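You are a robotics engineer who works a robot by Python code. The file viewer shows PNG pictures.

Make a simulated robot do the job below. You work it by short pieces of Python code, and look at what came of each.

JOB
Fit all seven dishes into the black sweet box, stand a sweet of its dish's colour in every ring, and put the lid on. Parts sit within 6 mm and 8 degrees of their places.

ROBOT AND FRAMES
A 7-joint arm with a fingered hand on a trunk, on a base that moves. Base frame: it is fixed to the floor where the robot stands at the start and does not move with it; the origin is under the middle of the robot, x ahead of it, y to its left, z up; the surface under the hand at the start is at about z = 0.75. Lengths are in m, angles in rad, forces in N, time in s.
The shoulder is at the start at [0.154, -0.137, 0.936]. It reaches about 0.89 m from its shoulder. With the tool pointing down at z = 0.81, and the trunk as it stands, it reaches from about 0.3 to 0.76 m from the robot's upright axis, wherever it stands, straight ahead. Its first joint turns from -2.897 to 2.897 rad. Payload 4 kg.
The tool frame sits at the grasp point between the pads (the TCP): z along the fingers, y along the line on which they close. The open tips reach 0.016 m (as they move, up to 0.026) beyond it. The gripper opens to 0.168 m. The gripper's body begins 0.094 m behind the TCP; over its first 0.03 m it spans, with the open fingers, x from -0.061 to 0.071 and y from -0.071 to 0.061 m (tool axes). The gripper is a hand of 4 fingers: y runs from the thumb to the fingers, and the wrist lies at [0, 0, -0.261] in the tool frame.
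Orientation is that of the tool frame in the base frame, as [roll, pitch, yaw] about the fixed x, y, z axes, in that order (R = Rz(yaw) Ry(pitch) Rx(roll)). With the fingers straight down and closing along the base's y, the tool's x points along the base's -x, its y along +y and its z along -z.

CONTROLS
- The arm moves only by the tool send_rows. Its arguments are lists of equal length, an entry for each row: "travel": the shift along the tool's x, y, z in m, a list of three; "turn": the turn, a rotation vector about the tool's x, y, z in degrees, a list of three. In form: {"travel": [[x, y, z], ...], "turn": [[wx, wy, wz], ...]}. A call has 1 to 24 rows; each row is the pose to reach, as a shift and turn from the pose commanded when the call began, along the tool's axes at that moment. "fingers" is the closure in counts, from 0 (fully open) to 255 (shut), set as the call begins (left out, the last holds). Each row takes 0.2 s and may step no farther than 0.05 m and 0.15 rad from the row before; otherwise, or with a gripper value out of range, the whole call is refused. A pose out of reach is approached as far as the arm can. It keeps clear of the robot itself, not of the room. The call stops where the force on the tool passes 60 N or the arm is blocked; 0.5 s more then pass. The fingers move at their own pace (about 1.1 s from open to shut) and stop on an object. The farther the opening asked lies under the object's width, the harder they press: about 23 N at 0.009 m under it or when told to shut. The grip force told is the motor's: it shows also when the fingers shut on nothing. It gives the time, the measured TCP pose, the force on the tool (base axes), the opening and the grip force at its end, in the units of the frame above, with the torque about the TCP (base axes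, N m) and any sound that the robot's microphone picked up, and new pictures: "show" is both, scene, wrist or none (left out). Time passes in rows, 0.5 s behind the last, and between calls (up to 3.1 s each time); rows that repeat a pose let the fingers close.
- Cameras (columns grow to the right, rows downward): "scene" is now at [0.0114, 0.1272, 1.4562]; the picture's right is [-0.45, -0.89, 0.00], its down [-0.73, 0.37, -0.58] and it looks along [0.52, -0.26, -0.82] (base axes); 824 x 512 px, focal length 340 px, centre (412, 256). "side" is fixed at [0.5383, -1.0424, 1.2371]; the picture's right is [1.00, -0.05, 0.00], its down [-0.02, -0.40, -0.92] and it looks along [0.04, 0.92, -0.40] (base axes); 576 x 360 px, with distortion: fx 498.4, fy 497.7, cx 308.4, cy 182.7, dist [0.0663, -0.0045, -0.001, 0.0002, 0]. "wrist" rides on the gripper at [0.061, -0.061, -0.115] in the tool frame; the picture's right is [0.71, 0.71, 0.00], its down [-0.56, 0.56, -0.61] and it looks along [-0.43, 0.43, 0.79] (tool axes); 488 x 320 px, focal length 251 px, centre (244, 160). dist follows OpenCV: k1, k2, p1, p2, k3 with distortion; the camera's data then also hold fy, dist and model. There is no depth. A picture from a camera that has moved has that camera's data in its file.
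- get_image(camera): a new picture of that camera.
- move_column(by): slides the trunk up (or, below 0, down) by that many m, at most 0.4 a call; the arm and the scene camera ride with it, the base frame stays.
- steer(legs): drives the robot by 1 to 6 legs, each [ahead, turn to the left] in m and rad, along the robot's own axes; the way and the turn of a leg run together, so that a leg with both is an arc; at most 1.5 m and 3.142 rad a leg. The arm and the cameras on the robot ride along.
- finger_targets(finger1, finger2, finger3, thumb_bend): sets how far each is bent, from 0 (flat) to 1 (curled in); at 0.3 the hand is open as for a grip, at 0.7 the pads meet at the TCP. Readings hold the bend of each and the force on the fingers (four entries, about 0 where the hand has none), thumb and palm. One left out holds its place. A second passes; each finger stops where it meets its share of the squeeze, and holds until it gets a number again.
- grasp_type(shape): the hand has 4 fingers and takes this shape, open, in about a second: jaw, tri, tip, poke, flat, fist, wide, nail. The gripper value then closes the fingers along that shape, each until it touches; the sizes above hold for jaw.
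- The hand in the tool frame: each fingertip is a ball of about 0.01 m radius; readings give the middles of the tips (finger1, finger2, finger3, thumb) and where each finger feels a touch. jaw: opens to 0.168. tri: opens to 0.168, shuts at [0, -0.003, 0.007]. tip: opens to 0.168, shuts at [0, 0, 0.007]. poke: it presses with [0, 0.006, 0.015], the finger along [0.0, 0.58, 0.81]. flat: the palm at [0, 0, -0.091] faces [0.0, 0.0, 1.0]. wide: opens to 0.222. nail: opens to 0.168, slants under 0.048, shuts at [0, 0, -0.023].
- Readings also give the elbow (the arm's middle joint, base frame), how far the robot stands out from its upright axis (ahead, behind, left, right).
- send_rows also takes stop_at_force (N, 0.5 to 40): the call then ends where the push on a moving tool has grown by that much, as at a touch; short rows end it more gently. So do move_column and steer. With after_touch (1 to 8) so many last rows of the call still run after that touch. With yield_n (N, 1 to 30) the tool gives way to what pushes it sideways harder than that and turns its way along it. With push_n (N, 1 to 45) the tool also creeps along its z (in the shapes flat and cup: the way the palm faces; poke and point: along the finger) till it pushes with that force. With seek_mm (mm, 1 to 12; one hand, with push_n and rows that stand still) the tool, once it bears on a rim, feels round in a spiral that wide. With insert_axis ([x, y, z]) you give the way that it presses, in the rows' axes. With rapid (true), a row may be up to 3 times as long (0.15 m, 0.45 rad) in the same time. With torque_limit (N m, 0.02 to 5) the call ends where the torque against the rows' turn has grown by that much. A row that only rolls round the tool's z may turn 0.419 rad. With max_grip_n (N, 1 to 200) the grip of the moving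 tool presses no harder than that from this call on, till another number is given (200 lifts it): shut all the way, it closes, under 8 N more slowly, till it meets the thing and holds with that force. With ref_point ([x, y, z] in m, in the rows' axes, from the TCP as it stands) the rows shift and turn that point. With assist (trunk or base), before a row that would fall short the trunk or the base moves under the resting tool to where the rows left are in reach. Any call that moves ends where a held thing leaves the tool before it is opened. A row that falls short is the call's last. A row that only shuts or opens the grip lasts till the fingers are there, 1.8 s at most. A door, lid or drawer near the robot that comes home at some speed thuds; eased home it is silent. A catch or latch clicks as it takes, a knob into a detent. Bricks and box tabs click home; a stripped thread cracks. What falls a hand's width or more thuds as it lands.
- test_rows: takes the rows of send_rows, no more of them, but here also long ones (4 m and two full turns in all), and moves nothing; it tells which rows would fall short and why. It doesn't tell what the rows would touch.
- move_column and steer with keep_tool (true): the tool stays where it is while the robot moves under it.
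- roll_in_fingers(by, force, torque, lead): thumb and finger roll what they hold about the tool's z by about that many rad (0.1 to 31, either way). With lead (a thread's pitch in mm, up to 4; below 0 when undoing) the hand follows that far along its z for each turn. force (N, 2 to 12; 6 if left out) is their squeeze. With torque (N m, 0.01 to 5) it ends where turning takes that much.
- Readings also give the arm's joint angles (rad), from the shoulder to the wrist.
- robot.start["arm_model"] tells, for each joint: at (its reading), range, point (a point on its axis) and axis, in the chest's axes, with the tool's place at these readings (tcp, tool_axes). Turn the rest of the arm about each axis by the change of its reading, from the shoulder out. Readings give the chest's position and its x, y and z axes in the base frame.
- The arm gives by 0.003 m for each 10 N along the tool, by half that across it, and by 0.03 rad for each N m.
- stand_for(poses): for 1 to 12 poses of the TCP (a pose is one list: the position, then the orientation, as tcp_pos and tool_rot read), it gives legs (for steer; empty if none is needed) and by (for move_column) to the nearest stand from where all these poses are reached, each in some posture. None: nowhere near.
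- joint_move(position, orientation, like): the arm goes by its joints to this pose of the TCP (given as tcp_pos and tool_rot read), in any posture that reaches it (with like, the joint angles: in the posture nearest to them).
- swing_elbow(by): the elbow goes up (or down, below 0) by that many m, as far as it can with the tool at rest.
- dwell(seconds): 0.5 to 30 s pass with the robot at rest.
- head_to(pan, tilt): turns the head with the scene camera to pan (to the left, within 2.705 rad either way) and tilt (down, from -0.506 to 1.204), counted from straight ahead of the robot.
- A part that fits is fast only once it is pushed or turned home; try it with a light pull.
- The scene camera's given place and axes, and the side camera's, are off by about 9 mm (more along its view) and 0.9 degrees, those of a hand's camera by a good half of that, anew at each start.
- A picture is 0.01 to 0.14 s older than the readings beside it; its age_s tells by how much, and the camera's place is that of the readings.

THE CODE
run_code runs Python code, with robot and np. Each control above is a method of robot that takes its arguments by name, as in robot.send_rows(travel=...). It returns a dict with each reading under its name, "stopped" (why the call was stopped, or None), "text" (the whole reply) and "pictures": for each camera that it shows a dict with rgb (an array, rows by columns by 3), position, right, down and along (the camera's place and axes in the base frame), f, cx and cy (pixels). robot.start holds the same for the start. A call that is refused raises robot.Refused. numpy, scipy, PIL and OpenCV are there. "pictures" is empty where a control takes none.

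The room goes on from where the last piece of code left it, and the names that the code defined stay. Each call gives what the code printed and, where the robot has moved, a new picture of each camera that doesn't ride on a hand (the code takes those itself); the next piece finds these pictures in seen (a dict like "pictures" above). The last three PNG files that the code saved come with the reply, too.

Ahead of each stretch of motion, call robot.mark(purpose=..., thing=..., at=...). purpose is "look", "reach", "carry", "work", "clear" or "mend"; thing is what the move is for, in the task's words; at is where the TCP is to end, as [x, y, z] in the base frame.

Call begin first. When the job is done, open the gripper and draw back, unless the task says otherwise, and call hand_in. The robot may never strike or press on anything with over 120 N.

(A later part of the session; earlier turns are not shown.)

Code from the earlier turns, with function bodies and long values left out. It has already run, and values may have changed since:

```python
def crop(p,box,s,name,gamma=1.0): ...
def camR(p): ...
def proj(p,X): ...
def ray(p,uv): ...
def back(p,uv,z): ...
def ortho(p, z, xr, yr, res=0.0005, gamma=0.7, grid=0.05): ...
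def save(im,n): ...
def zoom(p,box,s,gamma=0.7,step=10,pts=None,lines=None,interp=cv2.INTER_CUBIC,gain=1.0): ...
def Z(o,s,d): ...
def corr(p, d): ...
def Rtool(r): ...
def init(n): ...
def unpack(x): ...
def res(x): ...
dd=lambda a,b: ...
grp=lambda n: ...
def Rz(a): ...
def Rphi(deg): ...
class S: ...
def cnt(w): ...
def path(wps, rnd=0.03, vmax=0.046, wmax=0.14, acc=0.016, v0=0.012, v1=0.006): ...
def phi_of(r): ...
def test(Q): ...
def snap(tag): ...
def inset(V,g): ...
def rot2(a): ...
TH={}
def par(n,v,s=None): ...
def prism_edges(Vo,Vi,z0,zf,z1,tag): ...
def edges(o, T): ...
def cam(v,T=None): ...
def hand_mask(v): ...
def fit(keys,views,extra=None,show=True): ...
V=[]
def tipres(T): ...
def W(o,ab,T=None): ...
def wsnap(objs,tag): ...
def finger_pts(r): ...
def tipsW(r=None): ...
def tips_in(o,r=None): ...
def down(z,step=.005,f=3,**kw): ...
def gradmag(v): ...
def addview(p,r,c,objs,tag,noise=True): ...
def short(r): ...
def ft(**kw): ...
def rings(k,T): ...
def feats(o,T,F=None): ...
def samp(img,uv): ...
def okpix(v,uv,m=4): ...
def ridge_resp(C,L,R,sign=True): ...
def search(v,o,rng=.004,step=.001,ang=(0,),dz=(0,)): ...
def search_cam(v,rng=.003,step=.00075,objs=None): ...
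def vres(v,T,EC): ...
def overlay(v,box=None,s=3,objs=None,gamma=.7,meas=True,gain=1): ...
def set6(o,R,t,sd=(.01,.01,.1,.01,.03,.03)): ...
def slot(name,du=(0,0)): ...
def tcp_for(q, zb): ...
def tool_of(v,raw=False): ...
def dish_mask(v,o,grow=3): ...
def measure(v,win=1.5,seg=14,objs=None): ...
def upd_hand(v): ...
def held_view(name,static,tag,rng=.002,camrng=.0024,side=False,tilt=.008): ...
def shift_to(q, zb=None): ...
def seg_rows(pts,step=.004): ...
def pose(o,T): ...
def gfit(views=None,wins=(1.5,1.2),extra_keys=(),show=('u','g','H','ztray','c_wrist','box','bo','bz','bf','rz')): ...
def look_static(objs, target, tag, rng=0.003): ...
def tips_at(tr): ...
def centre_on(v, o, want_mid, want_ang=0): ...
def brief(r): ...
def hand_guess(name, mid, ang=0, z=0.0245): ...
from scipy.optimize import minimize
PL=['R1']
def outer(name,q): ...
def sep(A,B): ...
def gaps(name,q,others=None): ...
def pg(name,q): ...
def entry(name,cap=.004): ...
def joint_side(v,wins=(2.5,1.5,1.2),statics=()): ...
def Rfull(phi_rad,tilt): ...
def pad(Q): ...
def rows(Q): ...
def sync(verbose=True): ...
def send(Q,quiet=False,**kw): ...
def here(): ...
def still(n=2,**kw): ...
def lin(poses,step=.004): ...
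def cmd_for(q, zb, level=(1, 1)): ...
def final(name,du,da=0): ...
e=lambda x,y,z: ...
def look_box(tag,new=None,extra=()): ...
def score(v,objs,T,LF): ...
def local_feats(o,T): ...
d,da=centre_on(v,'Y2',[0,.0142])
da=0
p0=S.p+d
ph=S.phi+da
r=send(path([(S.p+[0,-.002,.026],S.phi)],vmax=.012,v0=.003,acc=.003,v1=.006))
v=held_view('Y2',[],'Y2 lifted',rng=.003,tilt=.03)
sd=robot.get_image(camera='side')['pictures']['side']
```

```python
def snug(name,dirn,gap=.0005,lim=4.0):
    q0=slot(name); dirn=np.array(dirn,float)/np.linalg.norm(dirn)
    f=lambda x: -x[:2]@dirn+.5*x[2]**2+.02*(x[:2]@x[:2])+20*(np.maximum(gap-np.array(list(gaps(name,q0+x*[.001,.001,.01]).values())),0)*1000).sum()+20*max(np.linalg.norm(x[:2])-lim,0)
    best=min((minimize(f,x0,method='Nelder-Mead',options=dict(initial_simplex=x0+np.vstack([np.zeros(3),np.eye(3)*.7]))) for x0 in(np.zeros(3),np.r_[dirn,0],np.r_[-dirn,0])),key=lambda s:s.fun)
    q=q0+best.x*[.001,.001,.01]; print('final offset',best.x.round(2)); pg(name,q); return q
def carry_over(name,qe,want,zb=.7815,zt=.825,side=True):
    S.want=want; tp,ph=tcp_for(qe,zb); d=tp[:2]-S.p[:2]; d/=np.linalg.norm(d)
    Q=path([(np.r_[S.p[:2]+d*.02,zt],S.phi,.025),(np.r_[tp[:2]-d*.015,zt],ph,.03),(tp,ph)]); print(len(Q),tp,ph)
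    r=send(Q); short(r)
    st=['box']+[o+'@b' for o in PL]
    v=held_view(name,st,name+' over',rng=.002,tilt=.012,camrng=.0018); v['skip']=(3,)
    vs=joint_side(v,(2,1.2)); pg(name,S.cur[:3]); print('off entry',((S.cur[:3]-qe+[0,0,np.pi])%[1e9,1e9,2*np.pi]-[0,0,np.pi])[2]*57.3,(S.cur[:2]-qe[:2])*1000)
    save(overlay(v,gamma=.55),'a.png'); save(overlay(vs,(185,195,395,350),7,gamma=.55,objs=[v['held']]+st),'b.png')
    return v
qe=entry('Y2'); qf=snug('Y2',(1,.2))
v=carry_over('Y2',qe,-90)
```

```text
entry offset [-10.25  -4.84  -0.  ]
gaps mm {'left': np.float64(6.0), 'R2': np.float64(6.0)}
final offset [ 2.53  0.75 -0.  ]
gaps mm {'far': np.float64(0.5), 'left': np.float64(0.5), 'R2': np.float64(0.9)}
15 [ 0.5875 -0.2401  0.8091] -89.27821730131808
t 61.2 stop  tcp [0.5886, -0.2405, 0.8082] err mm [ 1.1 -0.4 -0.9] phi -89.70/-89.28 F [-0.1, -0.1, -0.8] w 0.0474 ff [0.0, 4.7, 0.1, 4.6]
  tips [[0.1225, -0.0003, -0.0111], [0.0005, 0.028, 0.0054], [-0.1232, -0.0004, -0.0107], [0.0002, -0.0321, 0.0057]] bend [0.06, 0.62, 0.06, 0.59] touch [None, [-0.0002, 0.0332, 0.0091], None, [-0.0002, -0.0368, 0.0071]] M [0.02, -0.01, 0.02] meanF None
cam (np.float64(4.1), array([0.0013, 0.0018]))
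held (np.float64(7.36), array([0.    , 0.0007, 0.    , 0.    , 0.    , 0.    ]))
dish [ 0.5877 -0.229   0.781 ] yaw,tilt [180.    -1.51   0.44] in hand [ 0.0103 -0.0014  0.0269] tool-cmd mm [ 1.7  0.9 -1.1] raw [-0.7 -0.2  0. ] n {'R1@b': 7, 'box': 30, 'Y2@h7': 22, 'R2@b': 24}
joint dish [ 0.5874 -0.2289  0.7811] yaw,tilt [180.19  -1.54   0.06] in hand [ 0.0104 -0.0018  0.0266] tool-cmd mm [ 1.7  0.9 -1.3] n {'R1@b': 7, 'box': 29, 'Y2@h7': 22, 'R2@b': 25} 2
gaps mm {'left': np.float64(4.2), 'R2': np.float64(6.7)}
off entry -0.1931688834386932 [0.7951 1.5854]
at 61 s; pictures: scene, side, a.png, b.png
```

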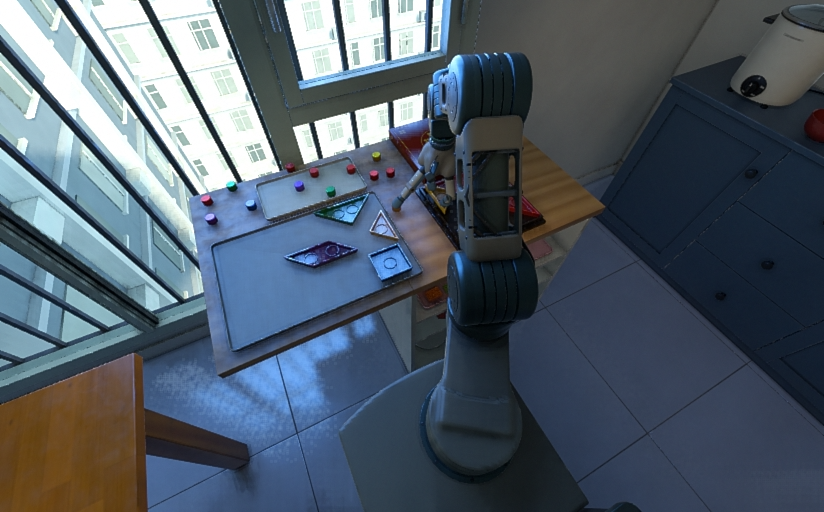

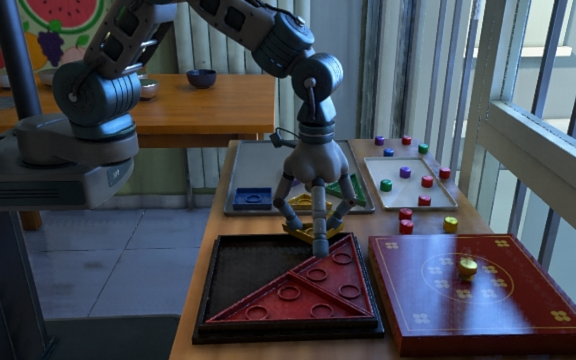

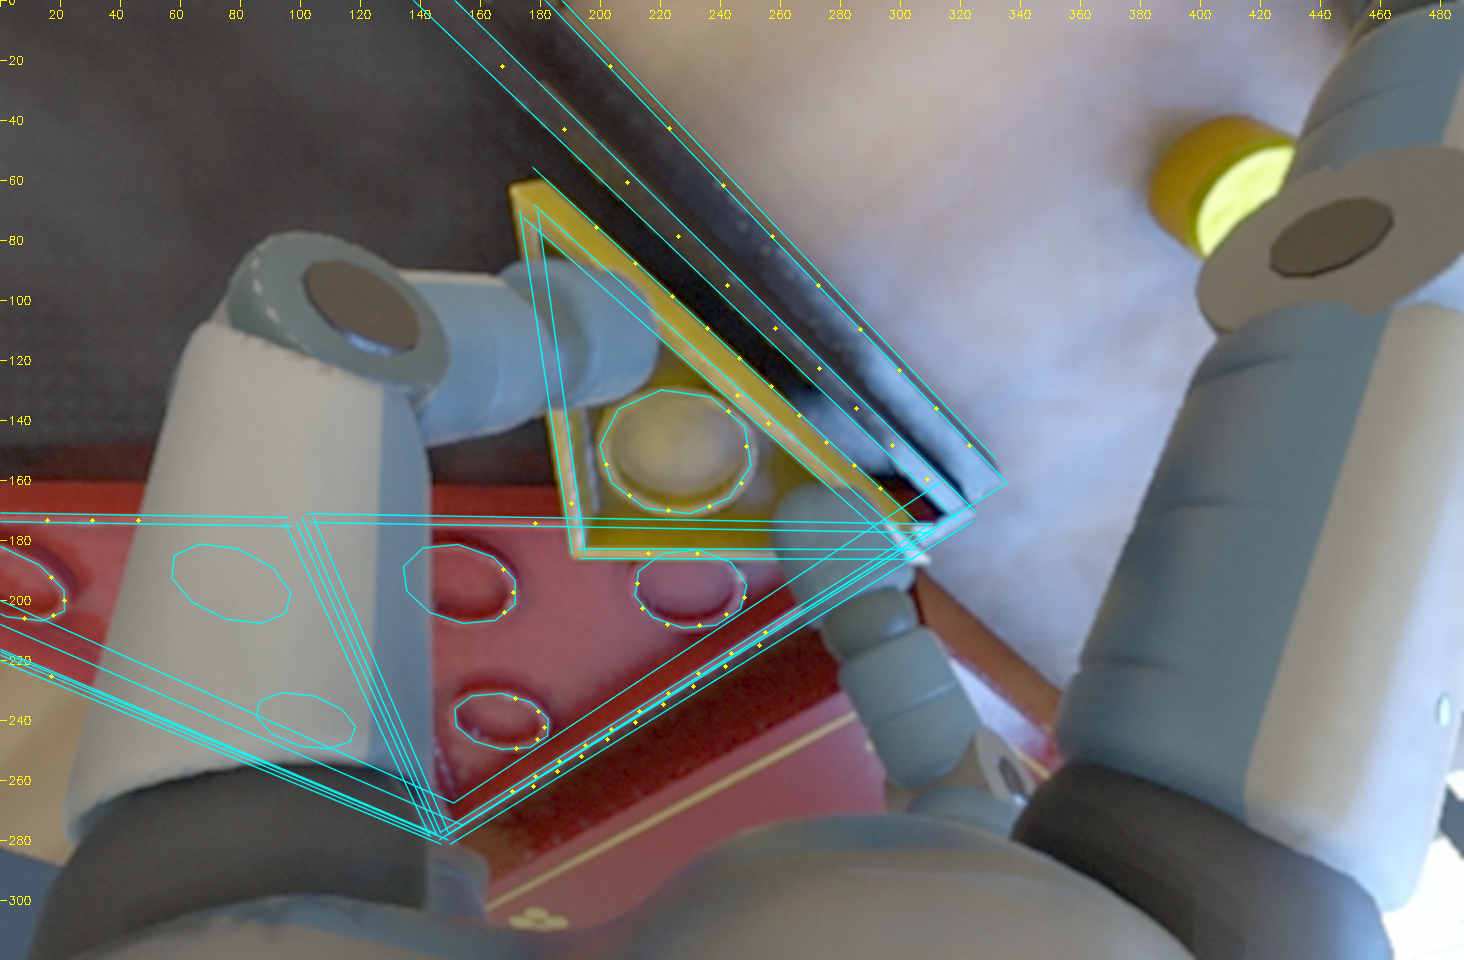

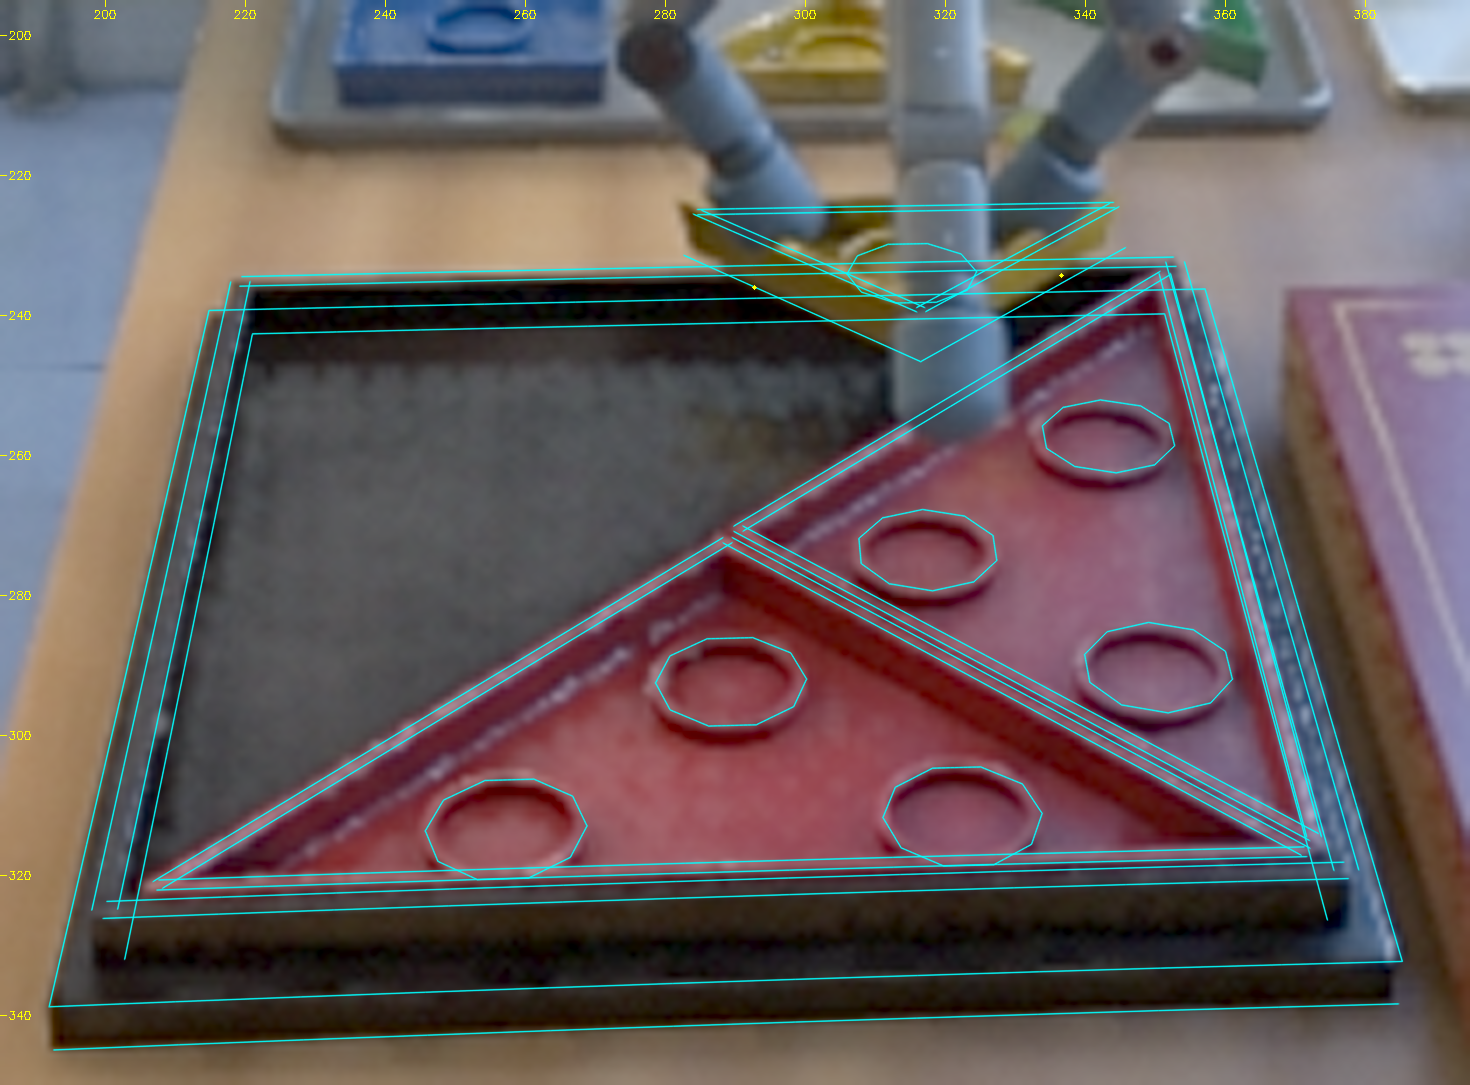

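```python
def lower_in(name,qe,qf,level=(.5,.5),zs=.7625,f=2.5):
    zb=S.cur[3]; P_=[]
    if zb>.7775: P_.append(cmd_for(qe,.776,level))
    P_+=[cmd_for(qe,.768,level),cmd_for(qf,zs,level),cmd_for(qf,.752,level)]
    r=send(lin(P_,.0035),stop_at_force=f); short(r)
    v=held_view(name,['box']+[o+'@b' for o in PL],name+' down',rng=.001,tilt=.01,camrng=.0018); v['skip']=(3,); V.pop()
    pg(name,S.cur[:3]); print('off final mm',((S.cur[:2]-qf[:2])*1000).round(1))
    save(overlay(v,gamma=.55,meas=False),'a.png')
    save(zoom(robot.get_image(camera='side')['pictures']['side'],(185,195,395,350),7,.55),'b.png'); return v
S.cur[[0,1,3]]+=[-.0008,.0005,.0013]
v=lower_in('Y2',qe,qf)
```

```text
t 64.4 stop stopped in row 14: the force on the tool changed by as much  tcp [0.6004, -0.2379, 0.7848] err mm [ 0.2 -1.2 -0.3] phi -89.13/-89.10 F [0.3, -0.3, 0.3] w 0.0473 ff [0.1, 5.0, 0.0, 5.6]
  tips [[0.1225, -0.0003, -0.0111], [0.0005, 0.028, 0.0054], [-0.1232, -0.0004, -0.0107], [0.0002, -0.0321, 0.0057]] bend [0.06, 0.62, 0.06, 0.59] touch [None, [0.0002, 0.0327, 0.0078], None, [-0.001, -0.0373, 0.0081]] M [-0.01, 0.02, -0.03] meanF None
cam (np.float64(4.76), array([0.0018, 0.0018]))
held (np.float64(8.66), array([ 0.001 ,  0.    , -0.0175,  0.    ,  0.    ,  0.    ]))
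dish [ 0.598  -0.2235  0.7611] yaw,tilt [-179.94   -0.49   -0.29] in hand [ 0.0112 -0.0021  0.0248] tool-cmd mm [-0.1  1.7  0.6] raw [-1.4  0.   1.8] n {'R1@b': 6, 'Y2@h8': 22, 'box': 19, 'R2@b': 20}
gaps mm {'far': np.float64(1.9), 'left': np.float64(-1.3), 'R2': np.float64(3.0)}
off final mm [-1.4  1.4]
at 64 s; pictures: scene, side, a.png, b.png
```

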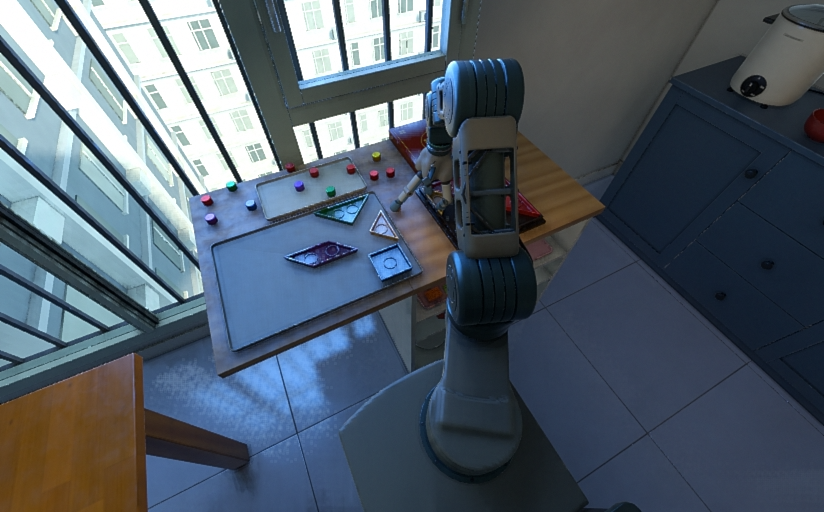

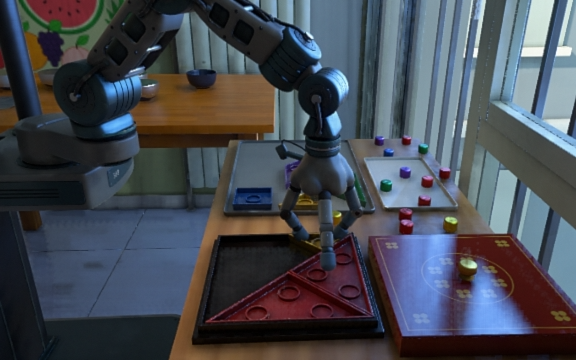

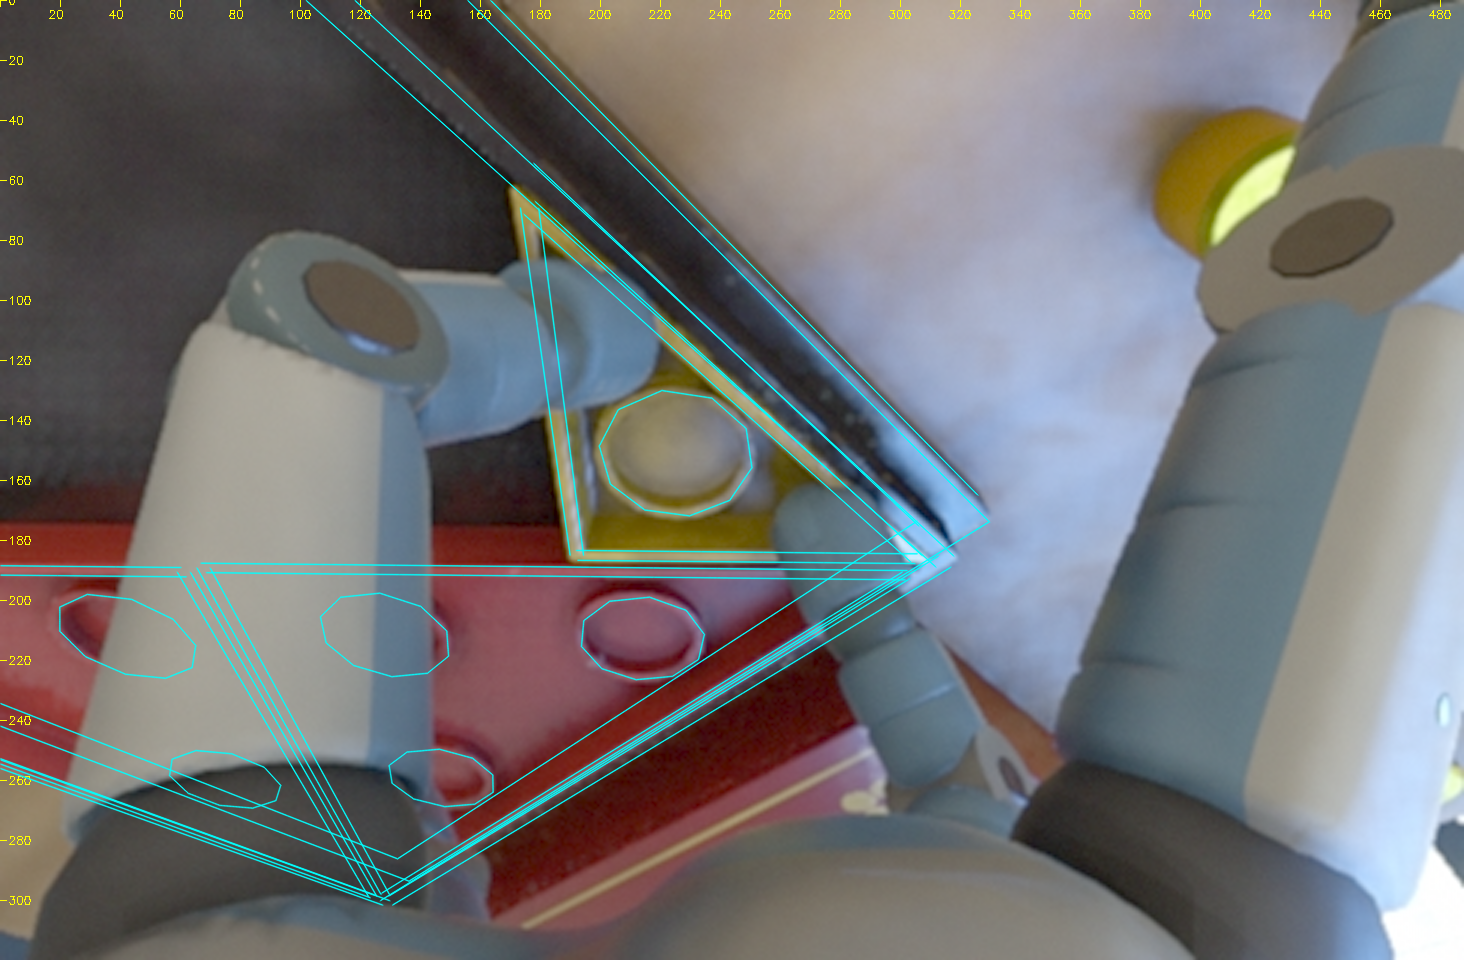

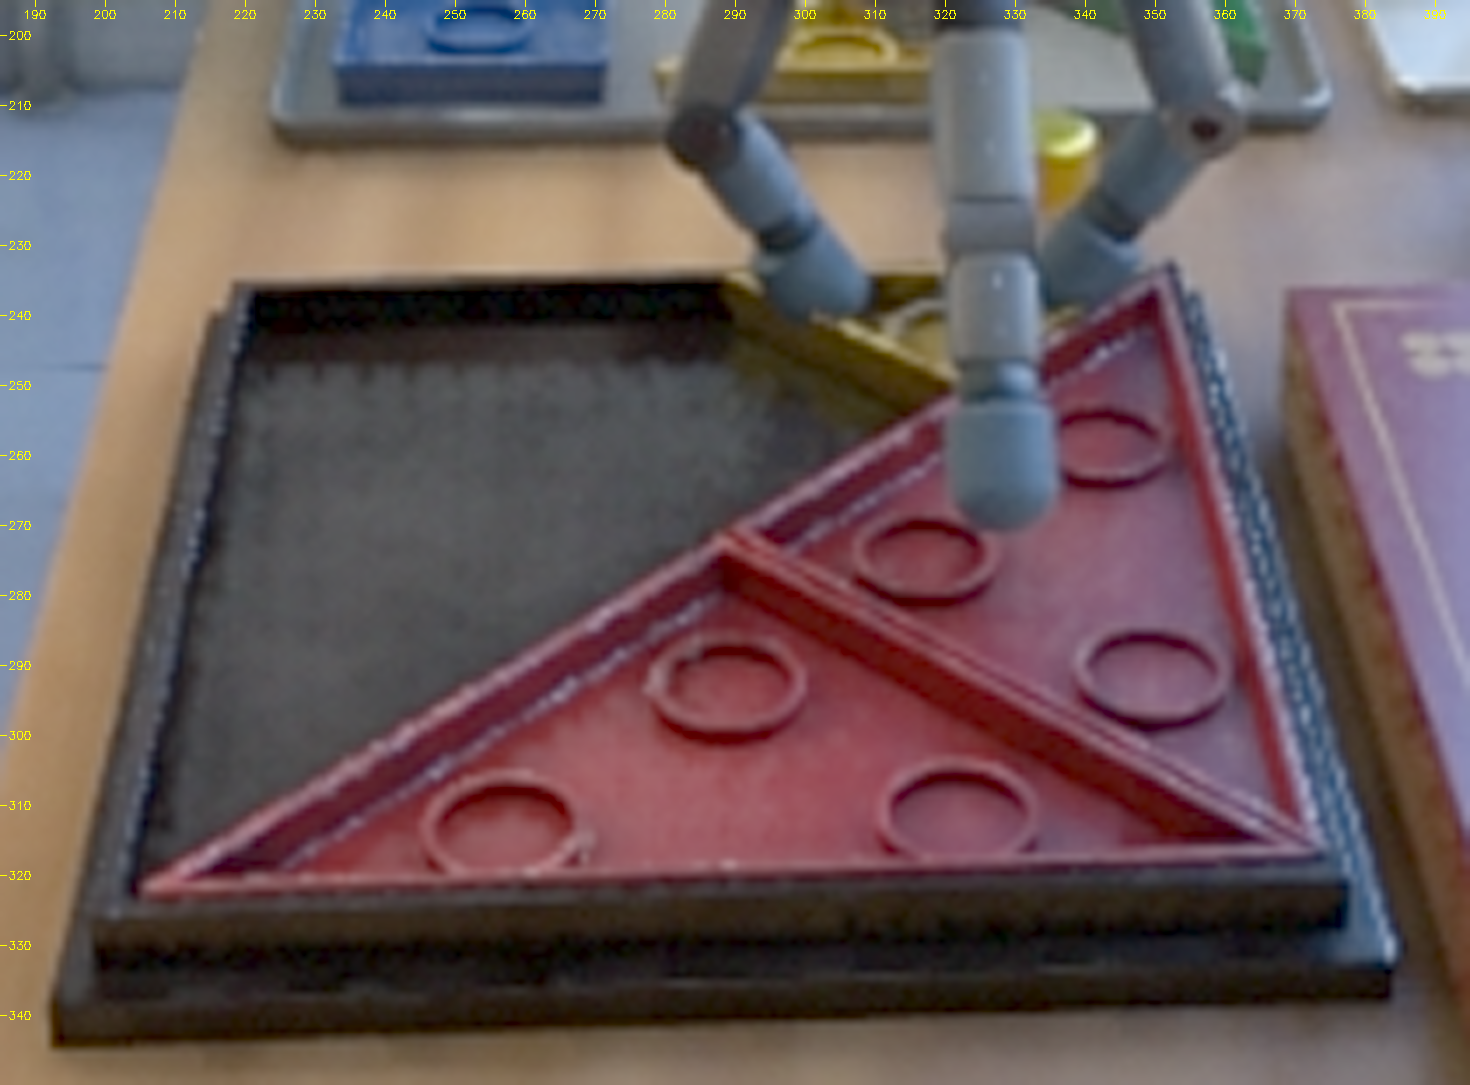

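```python
par('Y2@b',S.cur[:3]+[.001,-.001,0]); PL.append('Y2')
def release_and_go(name,val,nxt,g,ph,zt=.822,zp=.790,val2=None,shift=(0,0)):
    robot.mark(purpose='clear',thing=name,at=[S.p[0],S.p[1],S.p[2]+.02])
    h=here(); sh=np.r_[shift,0,0,0,0]
    r=send([h+sh*.6,h+sh,h+sh+[0,0,.003,0,0,0],h+sh+[0,0,.010,0,0,0],h+sh+[0,0,.020,0,0,0]],fingers=val); short(r)
    if max(r['finger forces'])>1: print('still touching'); return None
    robot.mark(purpose='reach',thing=nxt,at=[g[0],g[1],.775])
    d=g[:2]-S.p[:2]; d/=np.linalg.norm(d)
    Q=path([(np.r_[S.p[:2]+d*.02,zt],S.phi,.02),(np.r_[g[:2]-d*.008,zt],ph,.03),([g[0],g[1],zp],ph)])
    r=send(Q,**({'fingers':val2} if val2 is not None else {})); short(r); return r
r=release_and_go('far small yellow dish',206,'near small yellow dish',W('Y1',[0,.0142]),np.degrees(TH['Y1'][2])-90)
if r:
    v=look_static(['Y1','G'],'Y1','Y1 pre')
    save(overlay(v),'a.png')
    save(zoom(robot.get_image(camera='side')['pictures']['side'],(185,175,395,350),7,.55),'b.png')
```

```text
t 65.6 stop stopped in row 3: the held thing left the tool; the commande tcp [0.6008, -0.2376, 0.7849] err mm [ 0.5 -1.  -0.2] phi -89.19/-89.14 F [-0.1, -1.3, -0.3] w 0.0283 ff [0.0, 0.0, 0.0, 0.0]
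  tips [[0.1178, 0.0007, -0.0069], [-0.0002, 0.0101, 0.0004], [-0.1183, 0.0004, -0.0072], [0.0002, -0.0162, 0.0021]] bend [0.1, 0.72, 0.1, 0.64] touch None M [-0.02, -0.02, 0.06] meanF None
t 67.7 stop  tcp [0.5786, -0.0767, 0.7894] err mm [ 1.5 -0.6 -0.6] phi -90.05/-90.20 F [-1.0, -0.4, 0.3] w 0.0328 ff [0.1, 0.0, 0.1, 0.1]
  tips [[0.124, 0.0, -0.0124], [-0.0004, 0.0259, 0.0072], [-0.1236, 0.0001, -0.0114], [-0.0002, -0.0254, 0.0071]] bend [0.05, 0.62, 0.05, 0.62] touch None M [0.01, 0.02, 0.01] meanF None
cam (np.float64(9.46), array([-0.0008, -0.    ]))
Y1 [ 0.5777 -0.0899 -0.0059] tool-cmd mm [0.8 0.6 0.3] raw [0.8 0.4 1.1] n {'Y1': 21, 'G': 13}
tips in dish [[-0.0001, 0.1384, 0.0508], [0.026, 0.0141, 0.0309], [0.0003, -0.1092, 0.0491], [-0.0253, 0.0142, 0.0309]]
at 68 s; pictures: scene, side, a.png, b.png
```

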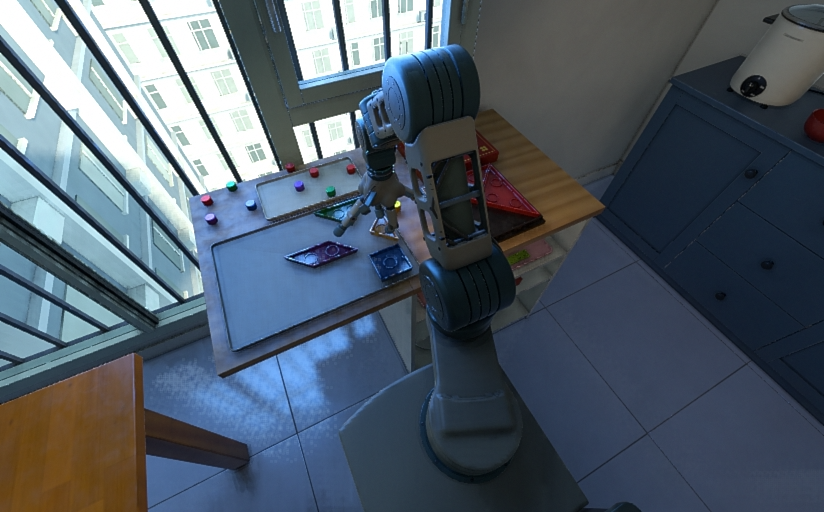

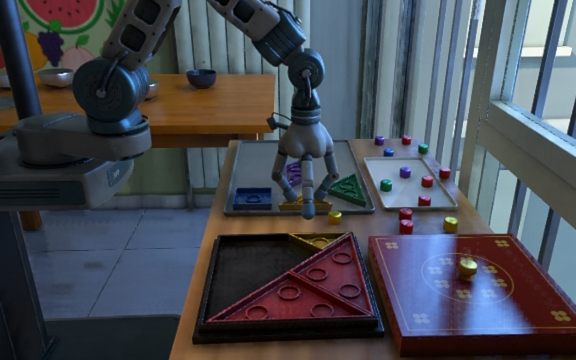

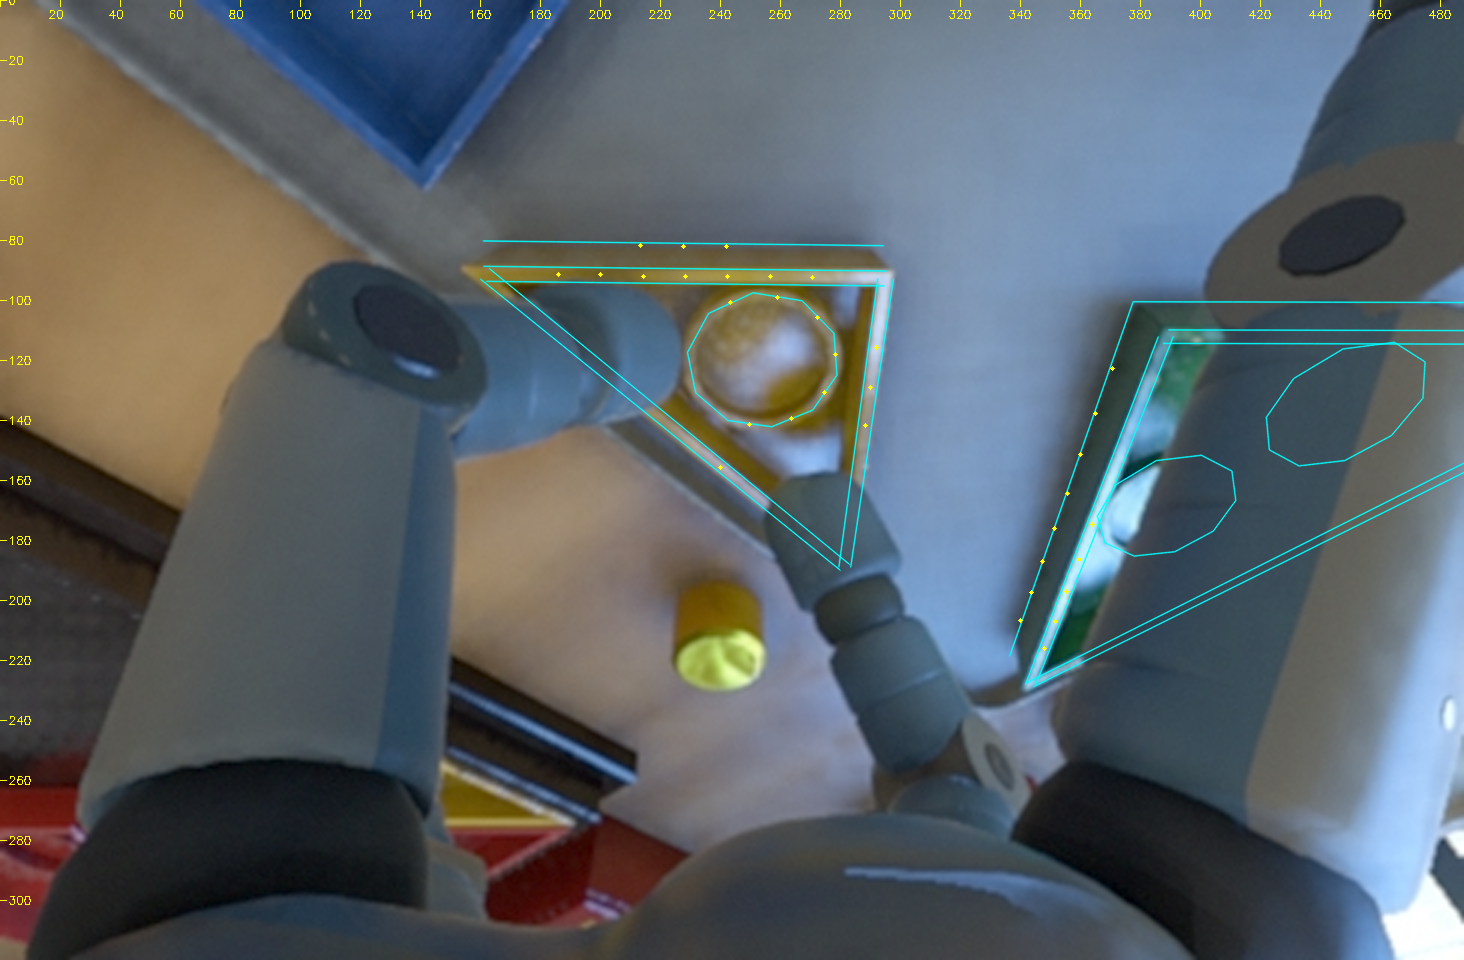

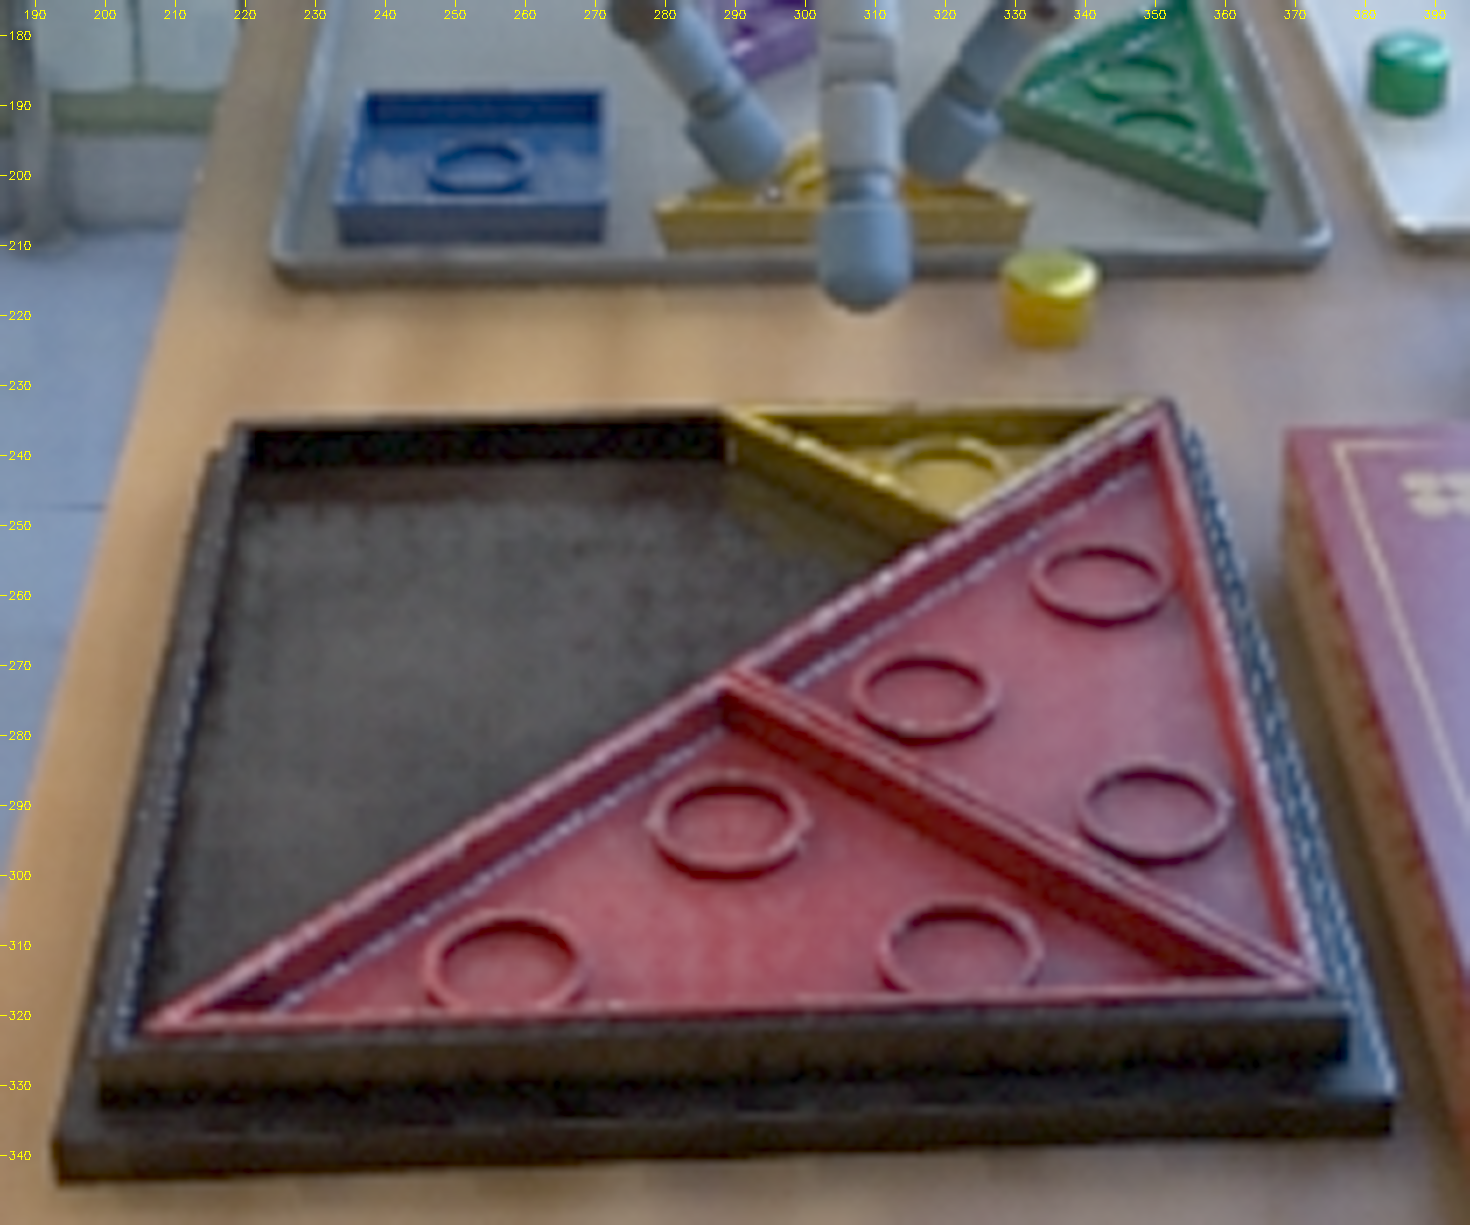

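```python
def grip_in(v,name,mid,ang,val,zmax,label,at,lift=.026):
    d,da=centre_on(v,name,mid,ang); p0=S.p+d; ph=S.phi+(da if abs(da)>.5 else 0)
    r=send(seg_rows([(p0+[0,0,-.004],ph),(np.r_[p0[:2],.766],ph)],.004),stop_at_force=3); short(r)
    if r['tcp_pos'][2]>zmax: print('stopped high'); return None
    r=still(3,fingers=val,push_n=3); short(r); f=r['finger forces']
    if min(f[1],f[4])<3: print('weak grip'); return None
    zh=r['tcp_pos'][2]-TH['ztray'][0]+.0005
    robot.mark(purpose='carry',thing=label,at=at)
    r=send(path([(S.p+[0,0,lift],S.phi)],vmax=.012,v0=.003,acc=.003,v1=.006)); short(r)
    return zh
zh=grip_in(v,'Y1',[0,.0142],0,180,.7775,'near small yellow dish',[.49,-.346,.785])
if zh:
    print(zh); hand_guess('Y1',[0,.012],0,z=zh)
    v=held_view('Y1',[],'Y1 lifted',rng=.003,tilt=.015)
    save(overlay(v,(130,30,360,240),6),'a.png')
    save(zoom(robot.get_image(camera='side')['pictures']['side'],(255,150,365,230),11,.7),'b.png')
```

```text
shift mm [-0.3  0.1] deg 0.16
t 69.6 stop stopped in row 7: the force on the tool changed by as much a tcp [0.5769, -0.0763, 0.7752] err mm [-0.2 -0.4  0.1] phi -90.05/-90.20 F [0.6, -0.1, 0.5] w 0.0331 ff [0.0, 0.1, 0.1, 0.7]
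  tips [[0.124, 0.0, -0.0124], [-0.0004, 0.0259, 0.0072], [-0.1236, 0.0001, -0.0114], [-0.0002, -0.0254, 0.0071]] bend [0.05, 0.62, 0.05, 0.62] touch [None, None, None, [0.0, -0.0294, 0.0156]] M [-0.01, 0.02, 0.0] meanF None
t 71.1 stop  tcp [0.577, -0.0766, 0.7756] err mm [ 0.6 -0.6  1.9] phi -90.22/-90.21 F [0.2, -0.5, 4.7] w 0.0484 ff [0.1, 13.4, 0.0, 13.2]
  tips [[0.124, 0.0, -0.0124], [-0.0001, 0.0282, 0.0041], [-0.1236, 0.0001, -0.0114], [-0.0002, -0.0328, 0.0056]] bend [0.05, 0.61, 0.05, 0.58] touch [None, [0.0027, 0.0346, 0.0081], None, [0.0015, -0.0381, 0.0072]] M [0.03, 0.03, 0.03] meanF [0.44, -0.62, 3.33]
t 72.6 stop  tcp [0.576, -0.0749, 0.8001] err mm [-0.4  1.1  0.4] phi -89.99/-90.21 F [-0.3, 0.0, 0.2] w 0.0451 ff [0.0, 21.9, 0.1, 22.6]
  tips [[0.124, 0.0, -0.0124], [-0.0004, 0.0291, 0.0064], [-0.1236, 0.0001, -0.0114], [0.0001, -0.0318, 0.0071]] bend [0.05, 0.6, 0.05, 0.59] touch [None, [0.0024, 0.0355, 0.0092], None, [0.0016, -0.037, 0.0089]] M [0.01, 0.02, 0.0] meanF None
0.023869837002204075
held (np.float64(8.36), array([0.   , 0.002, 0.   , 0.   , 0.   , 0.   ]))
dish [ 0.5746 -0.0867  0.7758] yaw,tilt [-0.39 -0.55 -0.15] in hand [-0.011  -0.0005  0.0254] tool-cmd mm [-1.2  0.3  1.5] raw [-1.2  0.3  1.4] n {'Y1@h9': 26}
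at 73 s; pictures: scene, side, a.png, b.png
```

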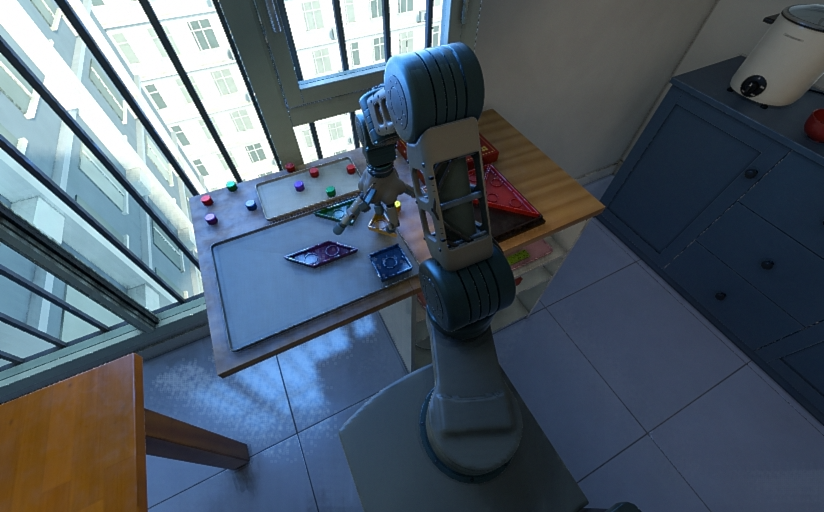

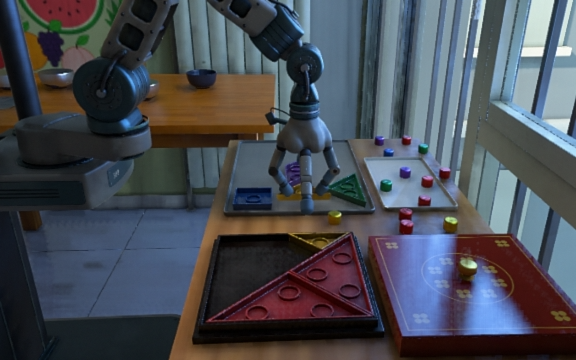

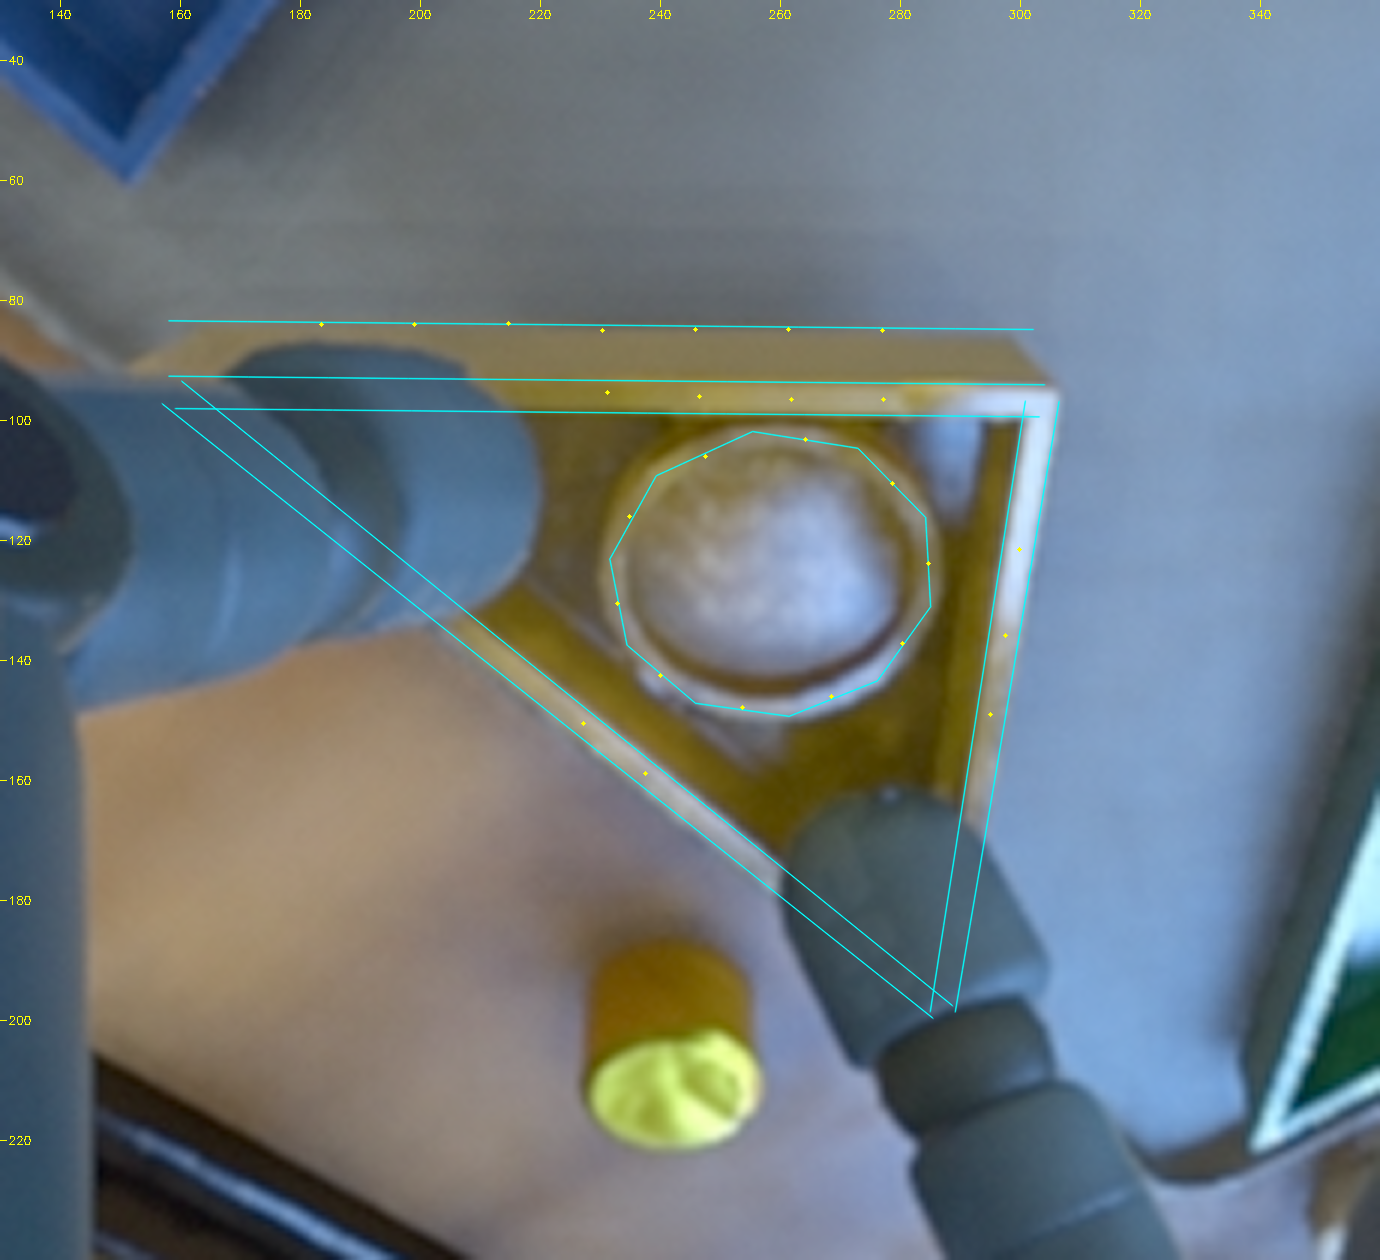

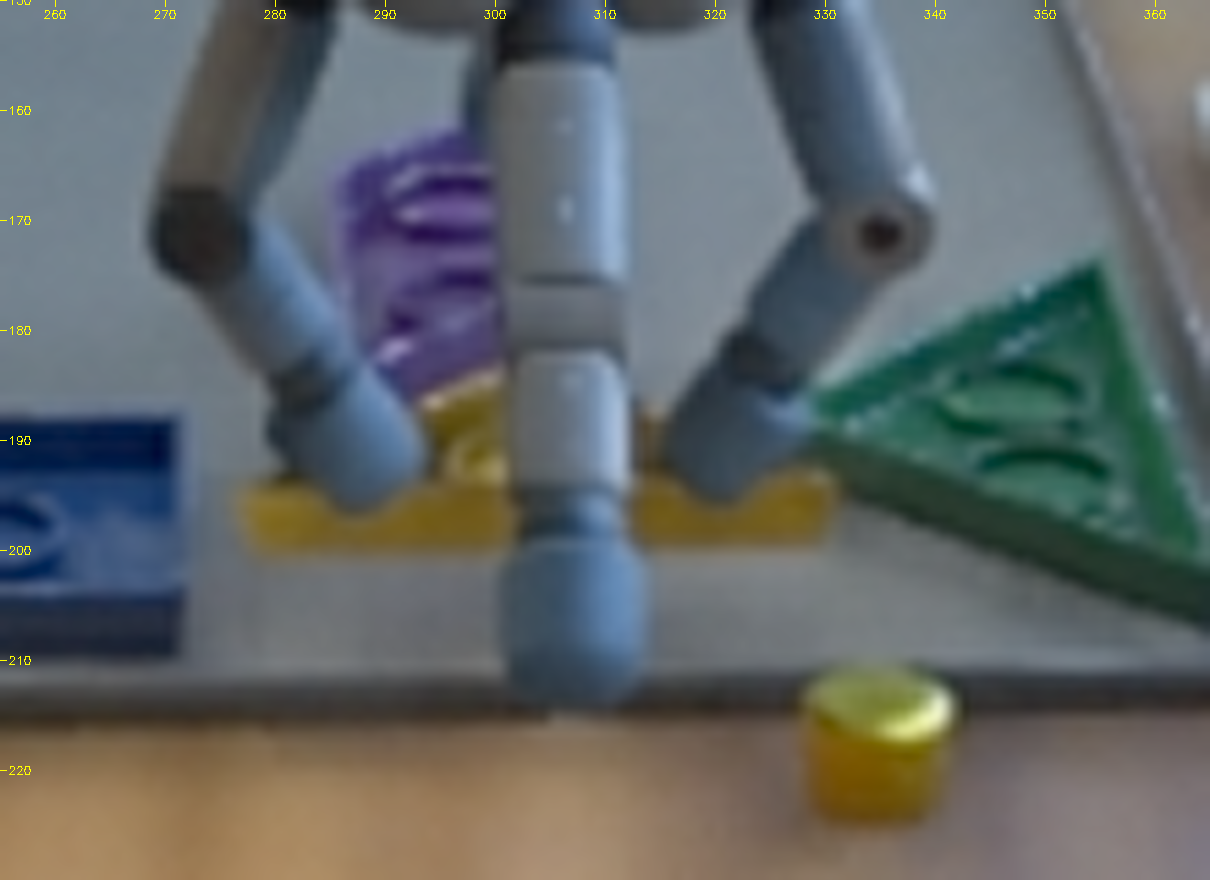

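```python
qe=entry('Y1',.003); qf=snug('Y1',(1,-1))
v=carry_over('Y1',qe,-180)
```

```text
entry offset [-1.66  1.34 -0.01]
gaps mm {'R1': np.float64(5.0), 'R2': np.float64(5.0)}
final offset [ 1.73 -1.82 -0.36]
gaps mm {'R1': np.float64(0.5), 'R2': np.float64(3.0)}
15 [ 0.4866 -0.3459  0.8069] -179.55719721725978
t 76.1 stop  tcp [0.4846, -0.345, 0.8066] err mm [-2.   0.9 -0.3] phi -179.66/-179.56 F [-0.5, -0.8, -0.5] w 0.0477 ff [0.1, 42.4, 0.0, 47.9]
  tips [[0.124, 0.0, -0.0124], [-0.0004, 0.0291, 0.0064], [-0.1236, 0.0001, -0.0114], [-0.0005, -0.0325, 0.0054]] bend [0.05, 0.6, 0.05, 0.58] touch [None, [0.0015, 0.0349, 0.0103], None, [0.0009, -0.0382, 0.0114]] M [-0.01, 0.01, 0.0] meanF None
cam (np.float64(3.69), array([0.0018, 0.0013]))
held (np.float64(8.52), array([ 0.0007,  0.0013, -0.0175,  0.    ,  0.    ,  0.    ]))
dish [ 0.4751 -0.3427  0.7844] yaw,tilt [-89.93   0.03   0.69] in hand [-0.0104 -0.0014  0.0252] tool-cmd mm [-1.1  1.8  2.7] raw [-3.9  0.9  3. ] n {'R1@b': 21, 'box': 6, 'R2@b': 11, 'Y1@h10': 27}
joint dish [ 0.4752 -0.3435  0.7837] yaw,tilt [-89.86   0.02   0.83] in hand [-0.0105 -0.0013  0.0253] tool-cmd mm [-1.   1.2  2.1] n {'R1@b': 24, 'box': 7, 'R2@b': 11, 'Y1@h10': 27} 3
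gaps mm {'R1': np.float64(6.8), 'R2': np.float64(5.4)}
off entry -0.23452715531993057 [-0.436   1.9918]
at 76 s; pictures: scene, side, a.png, b.png
```

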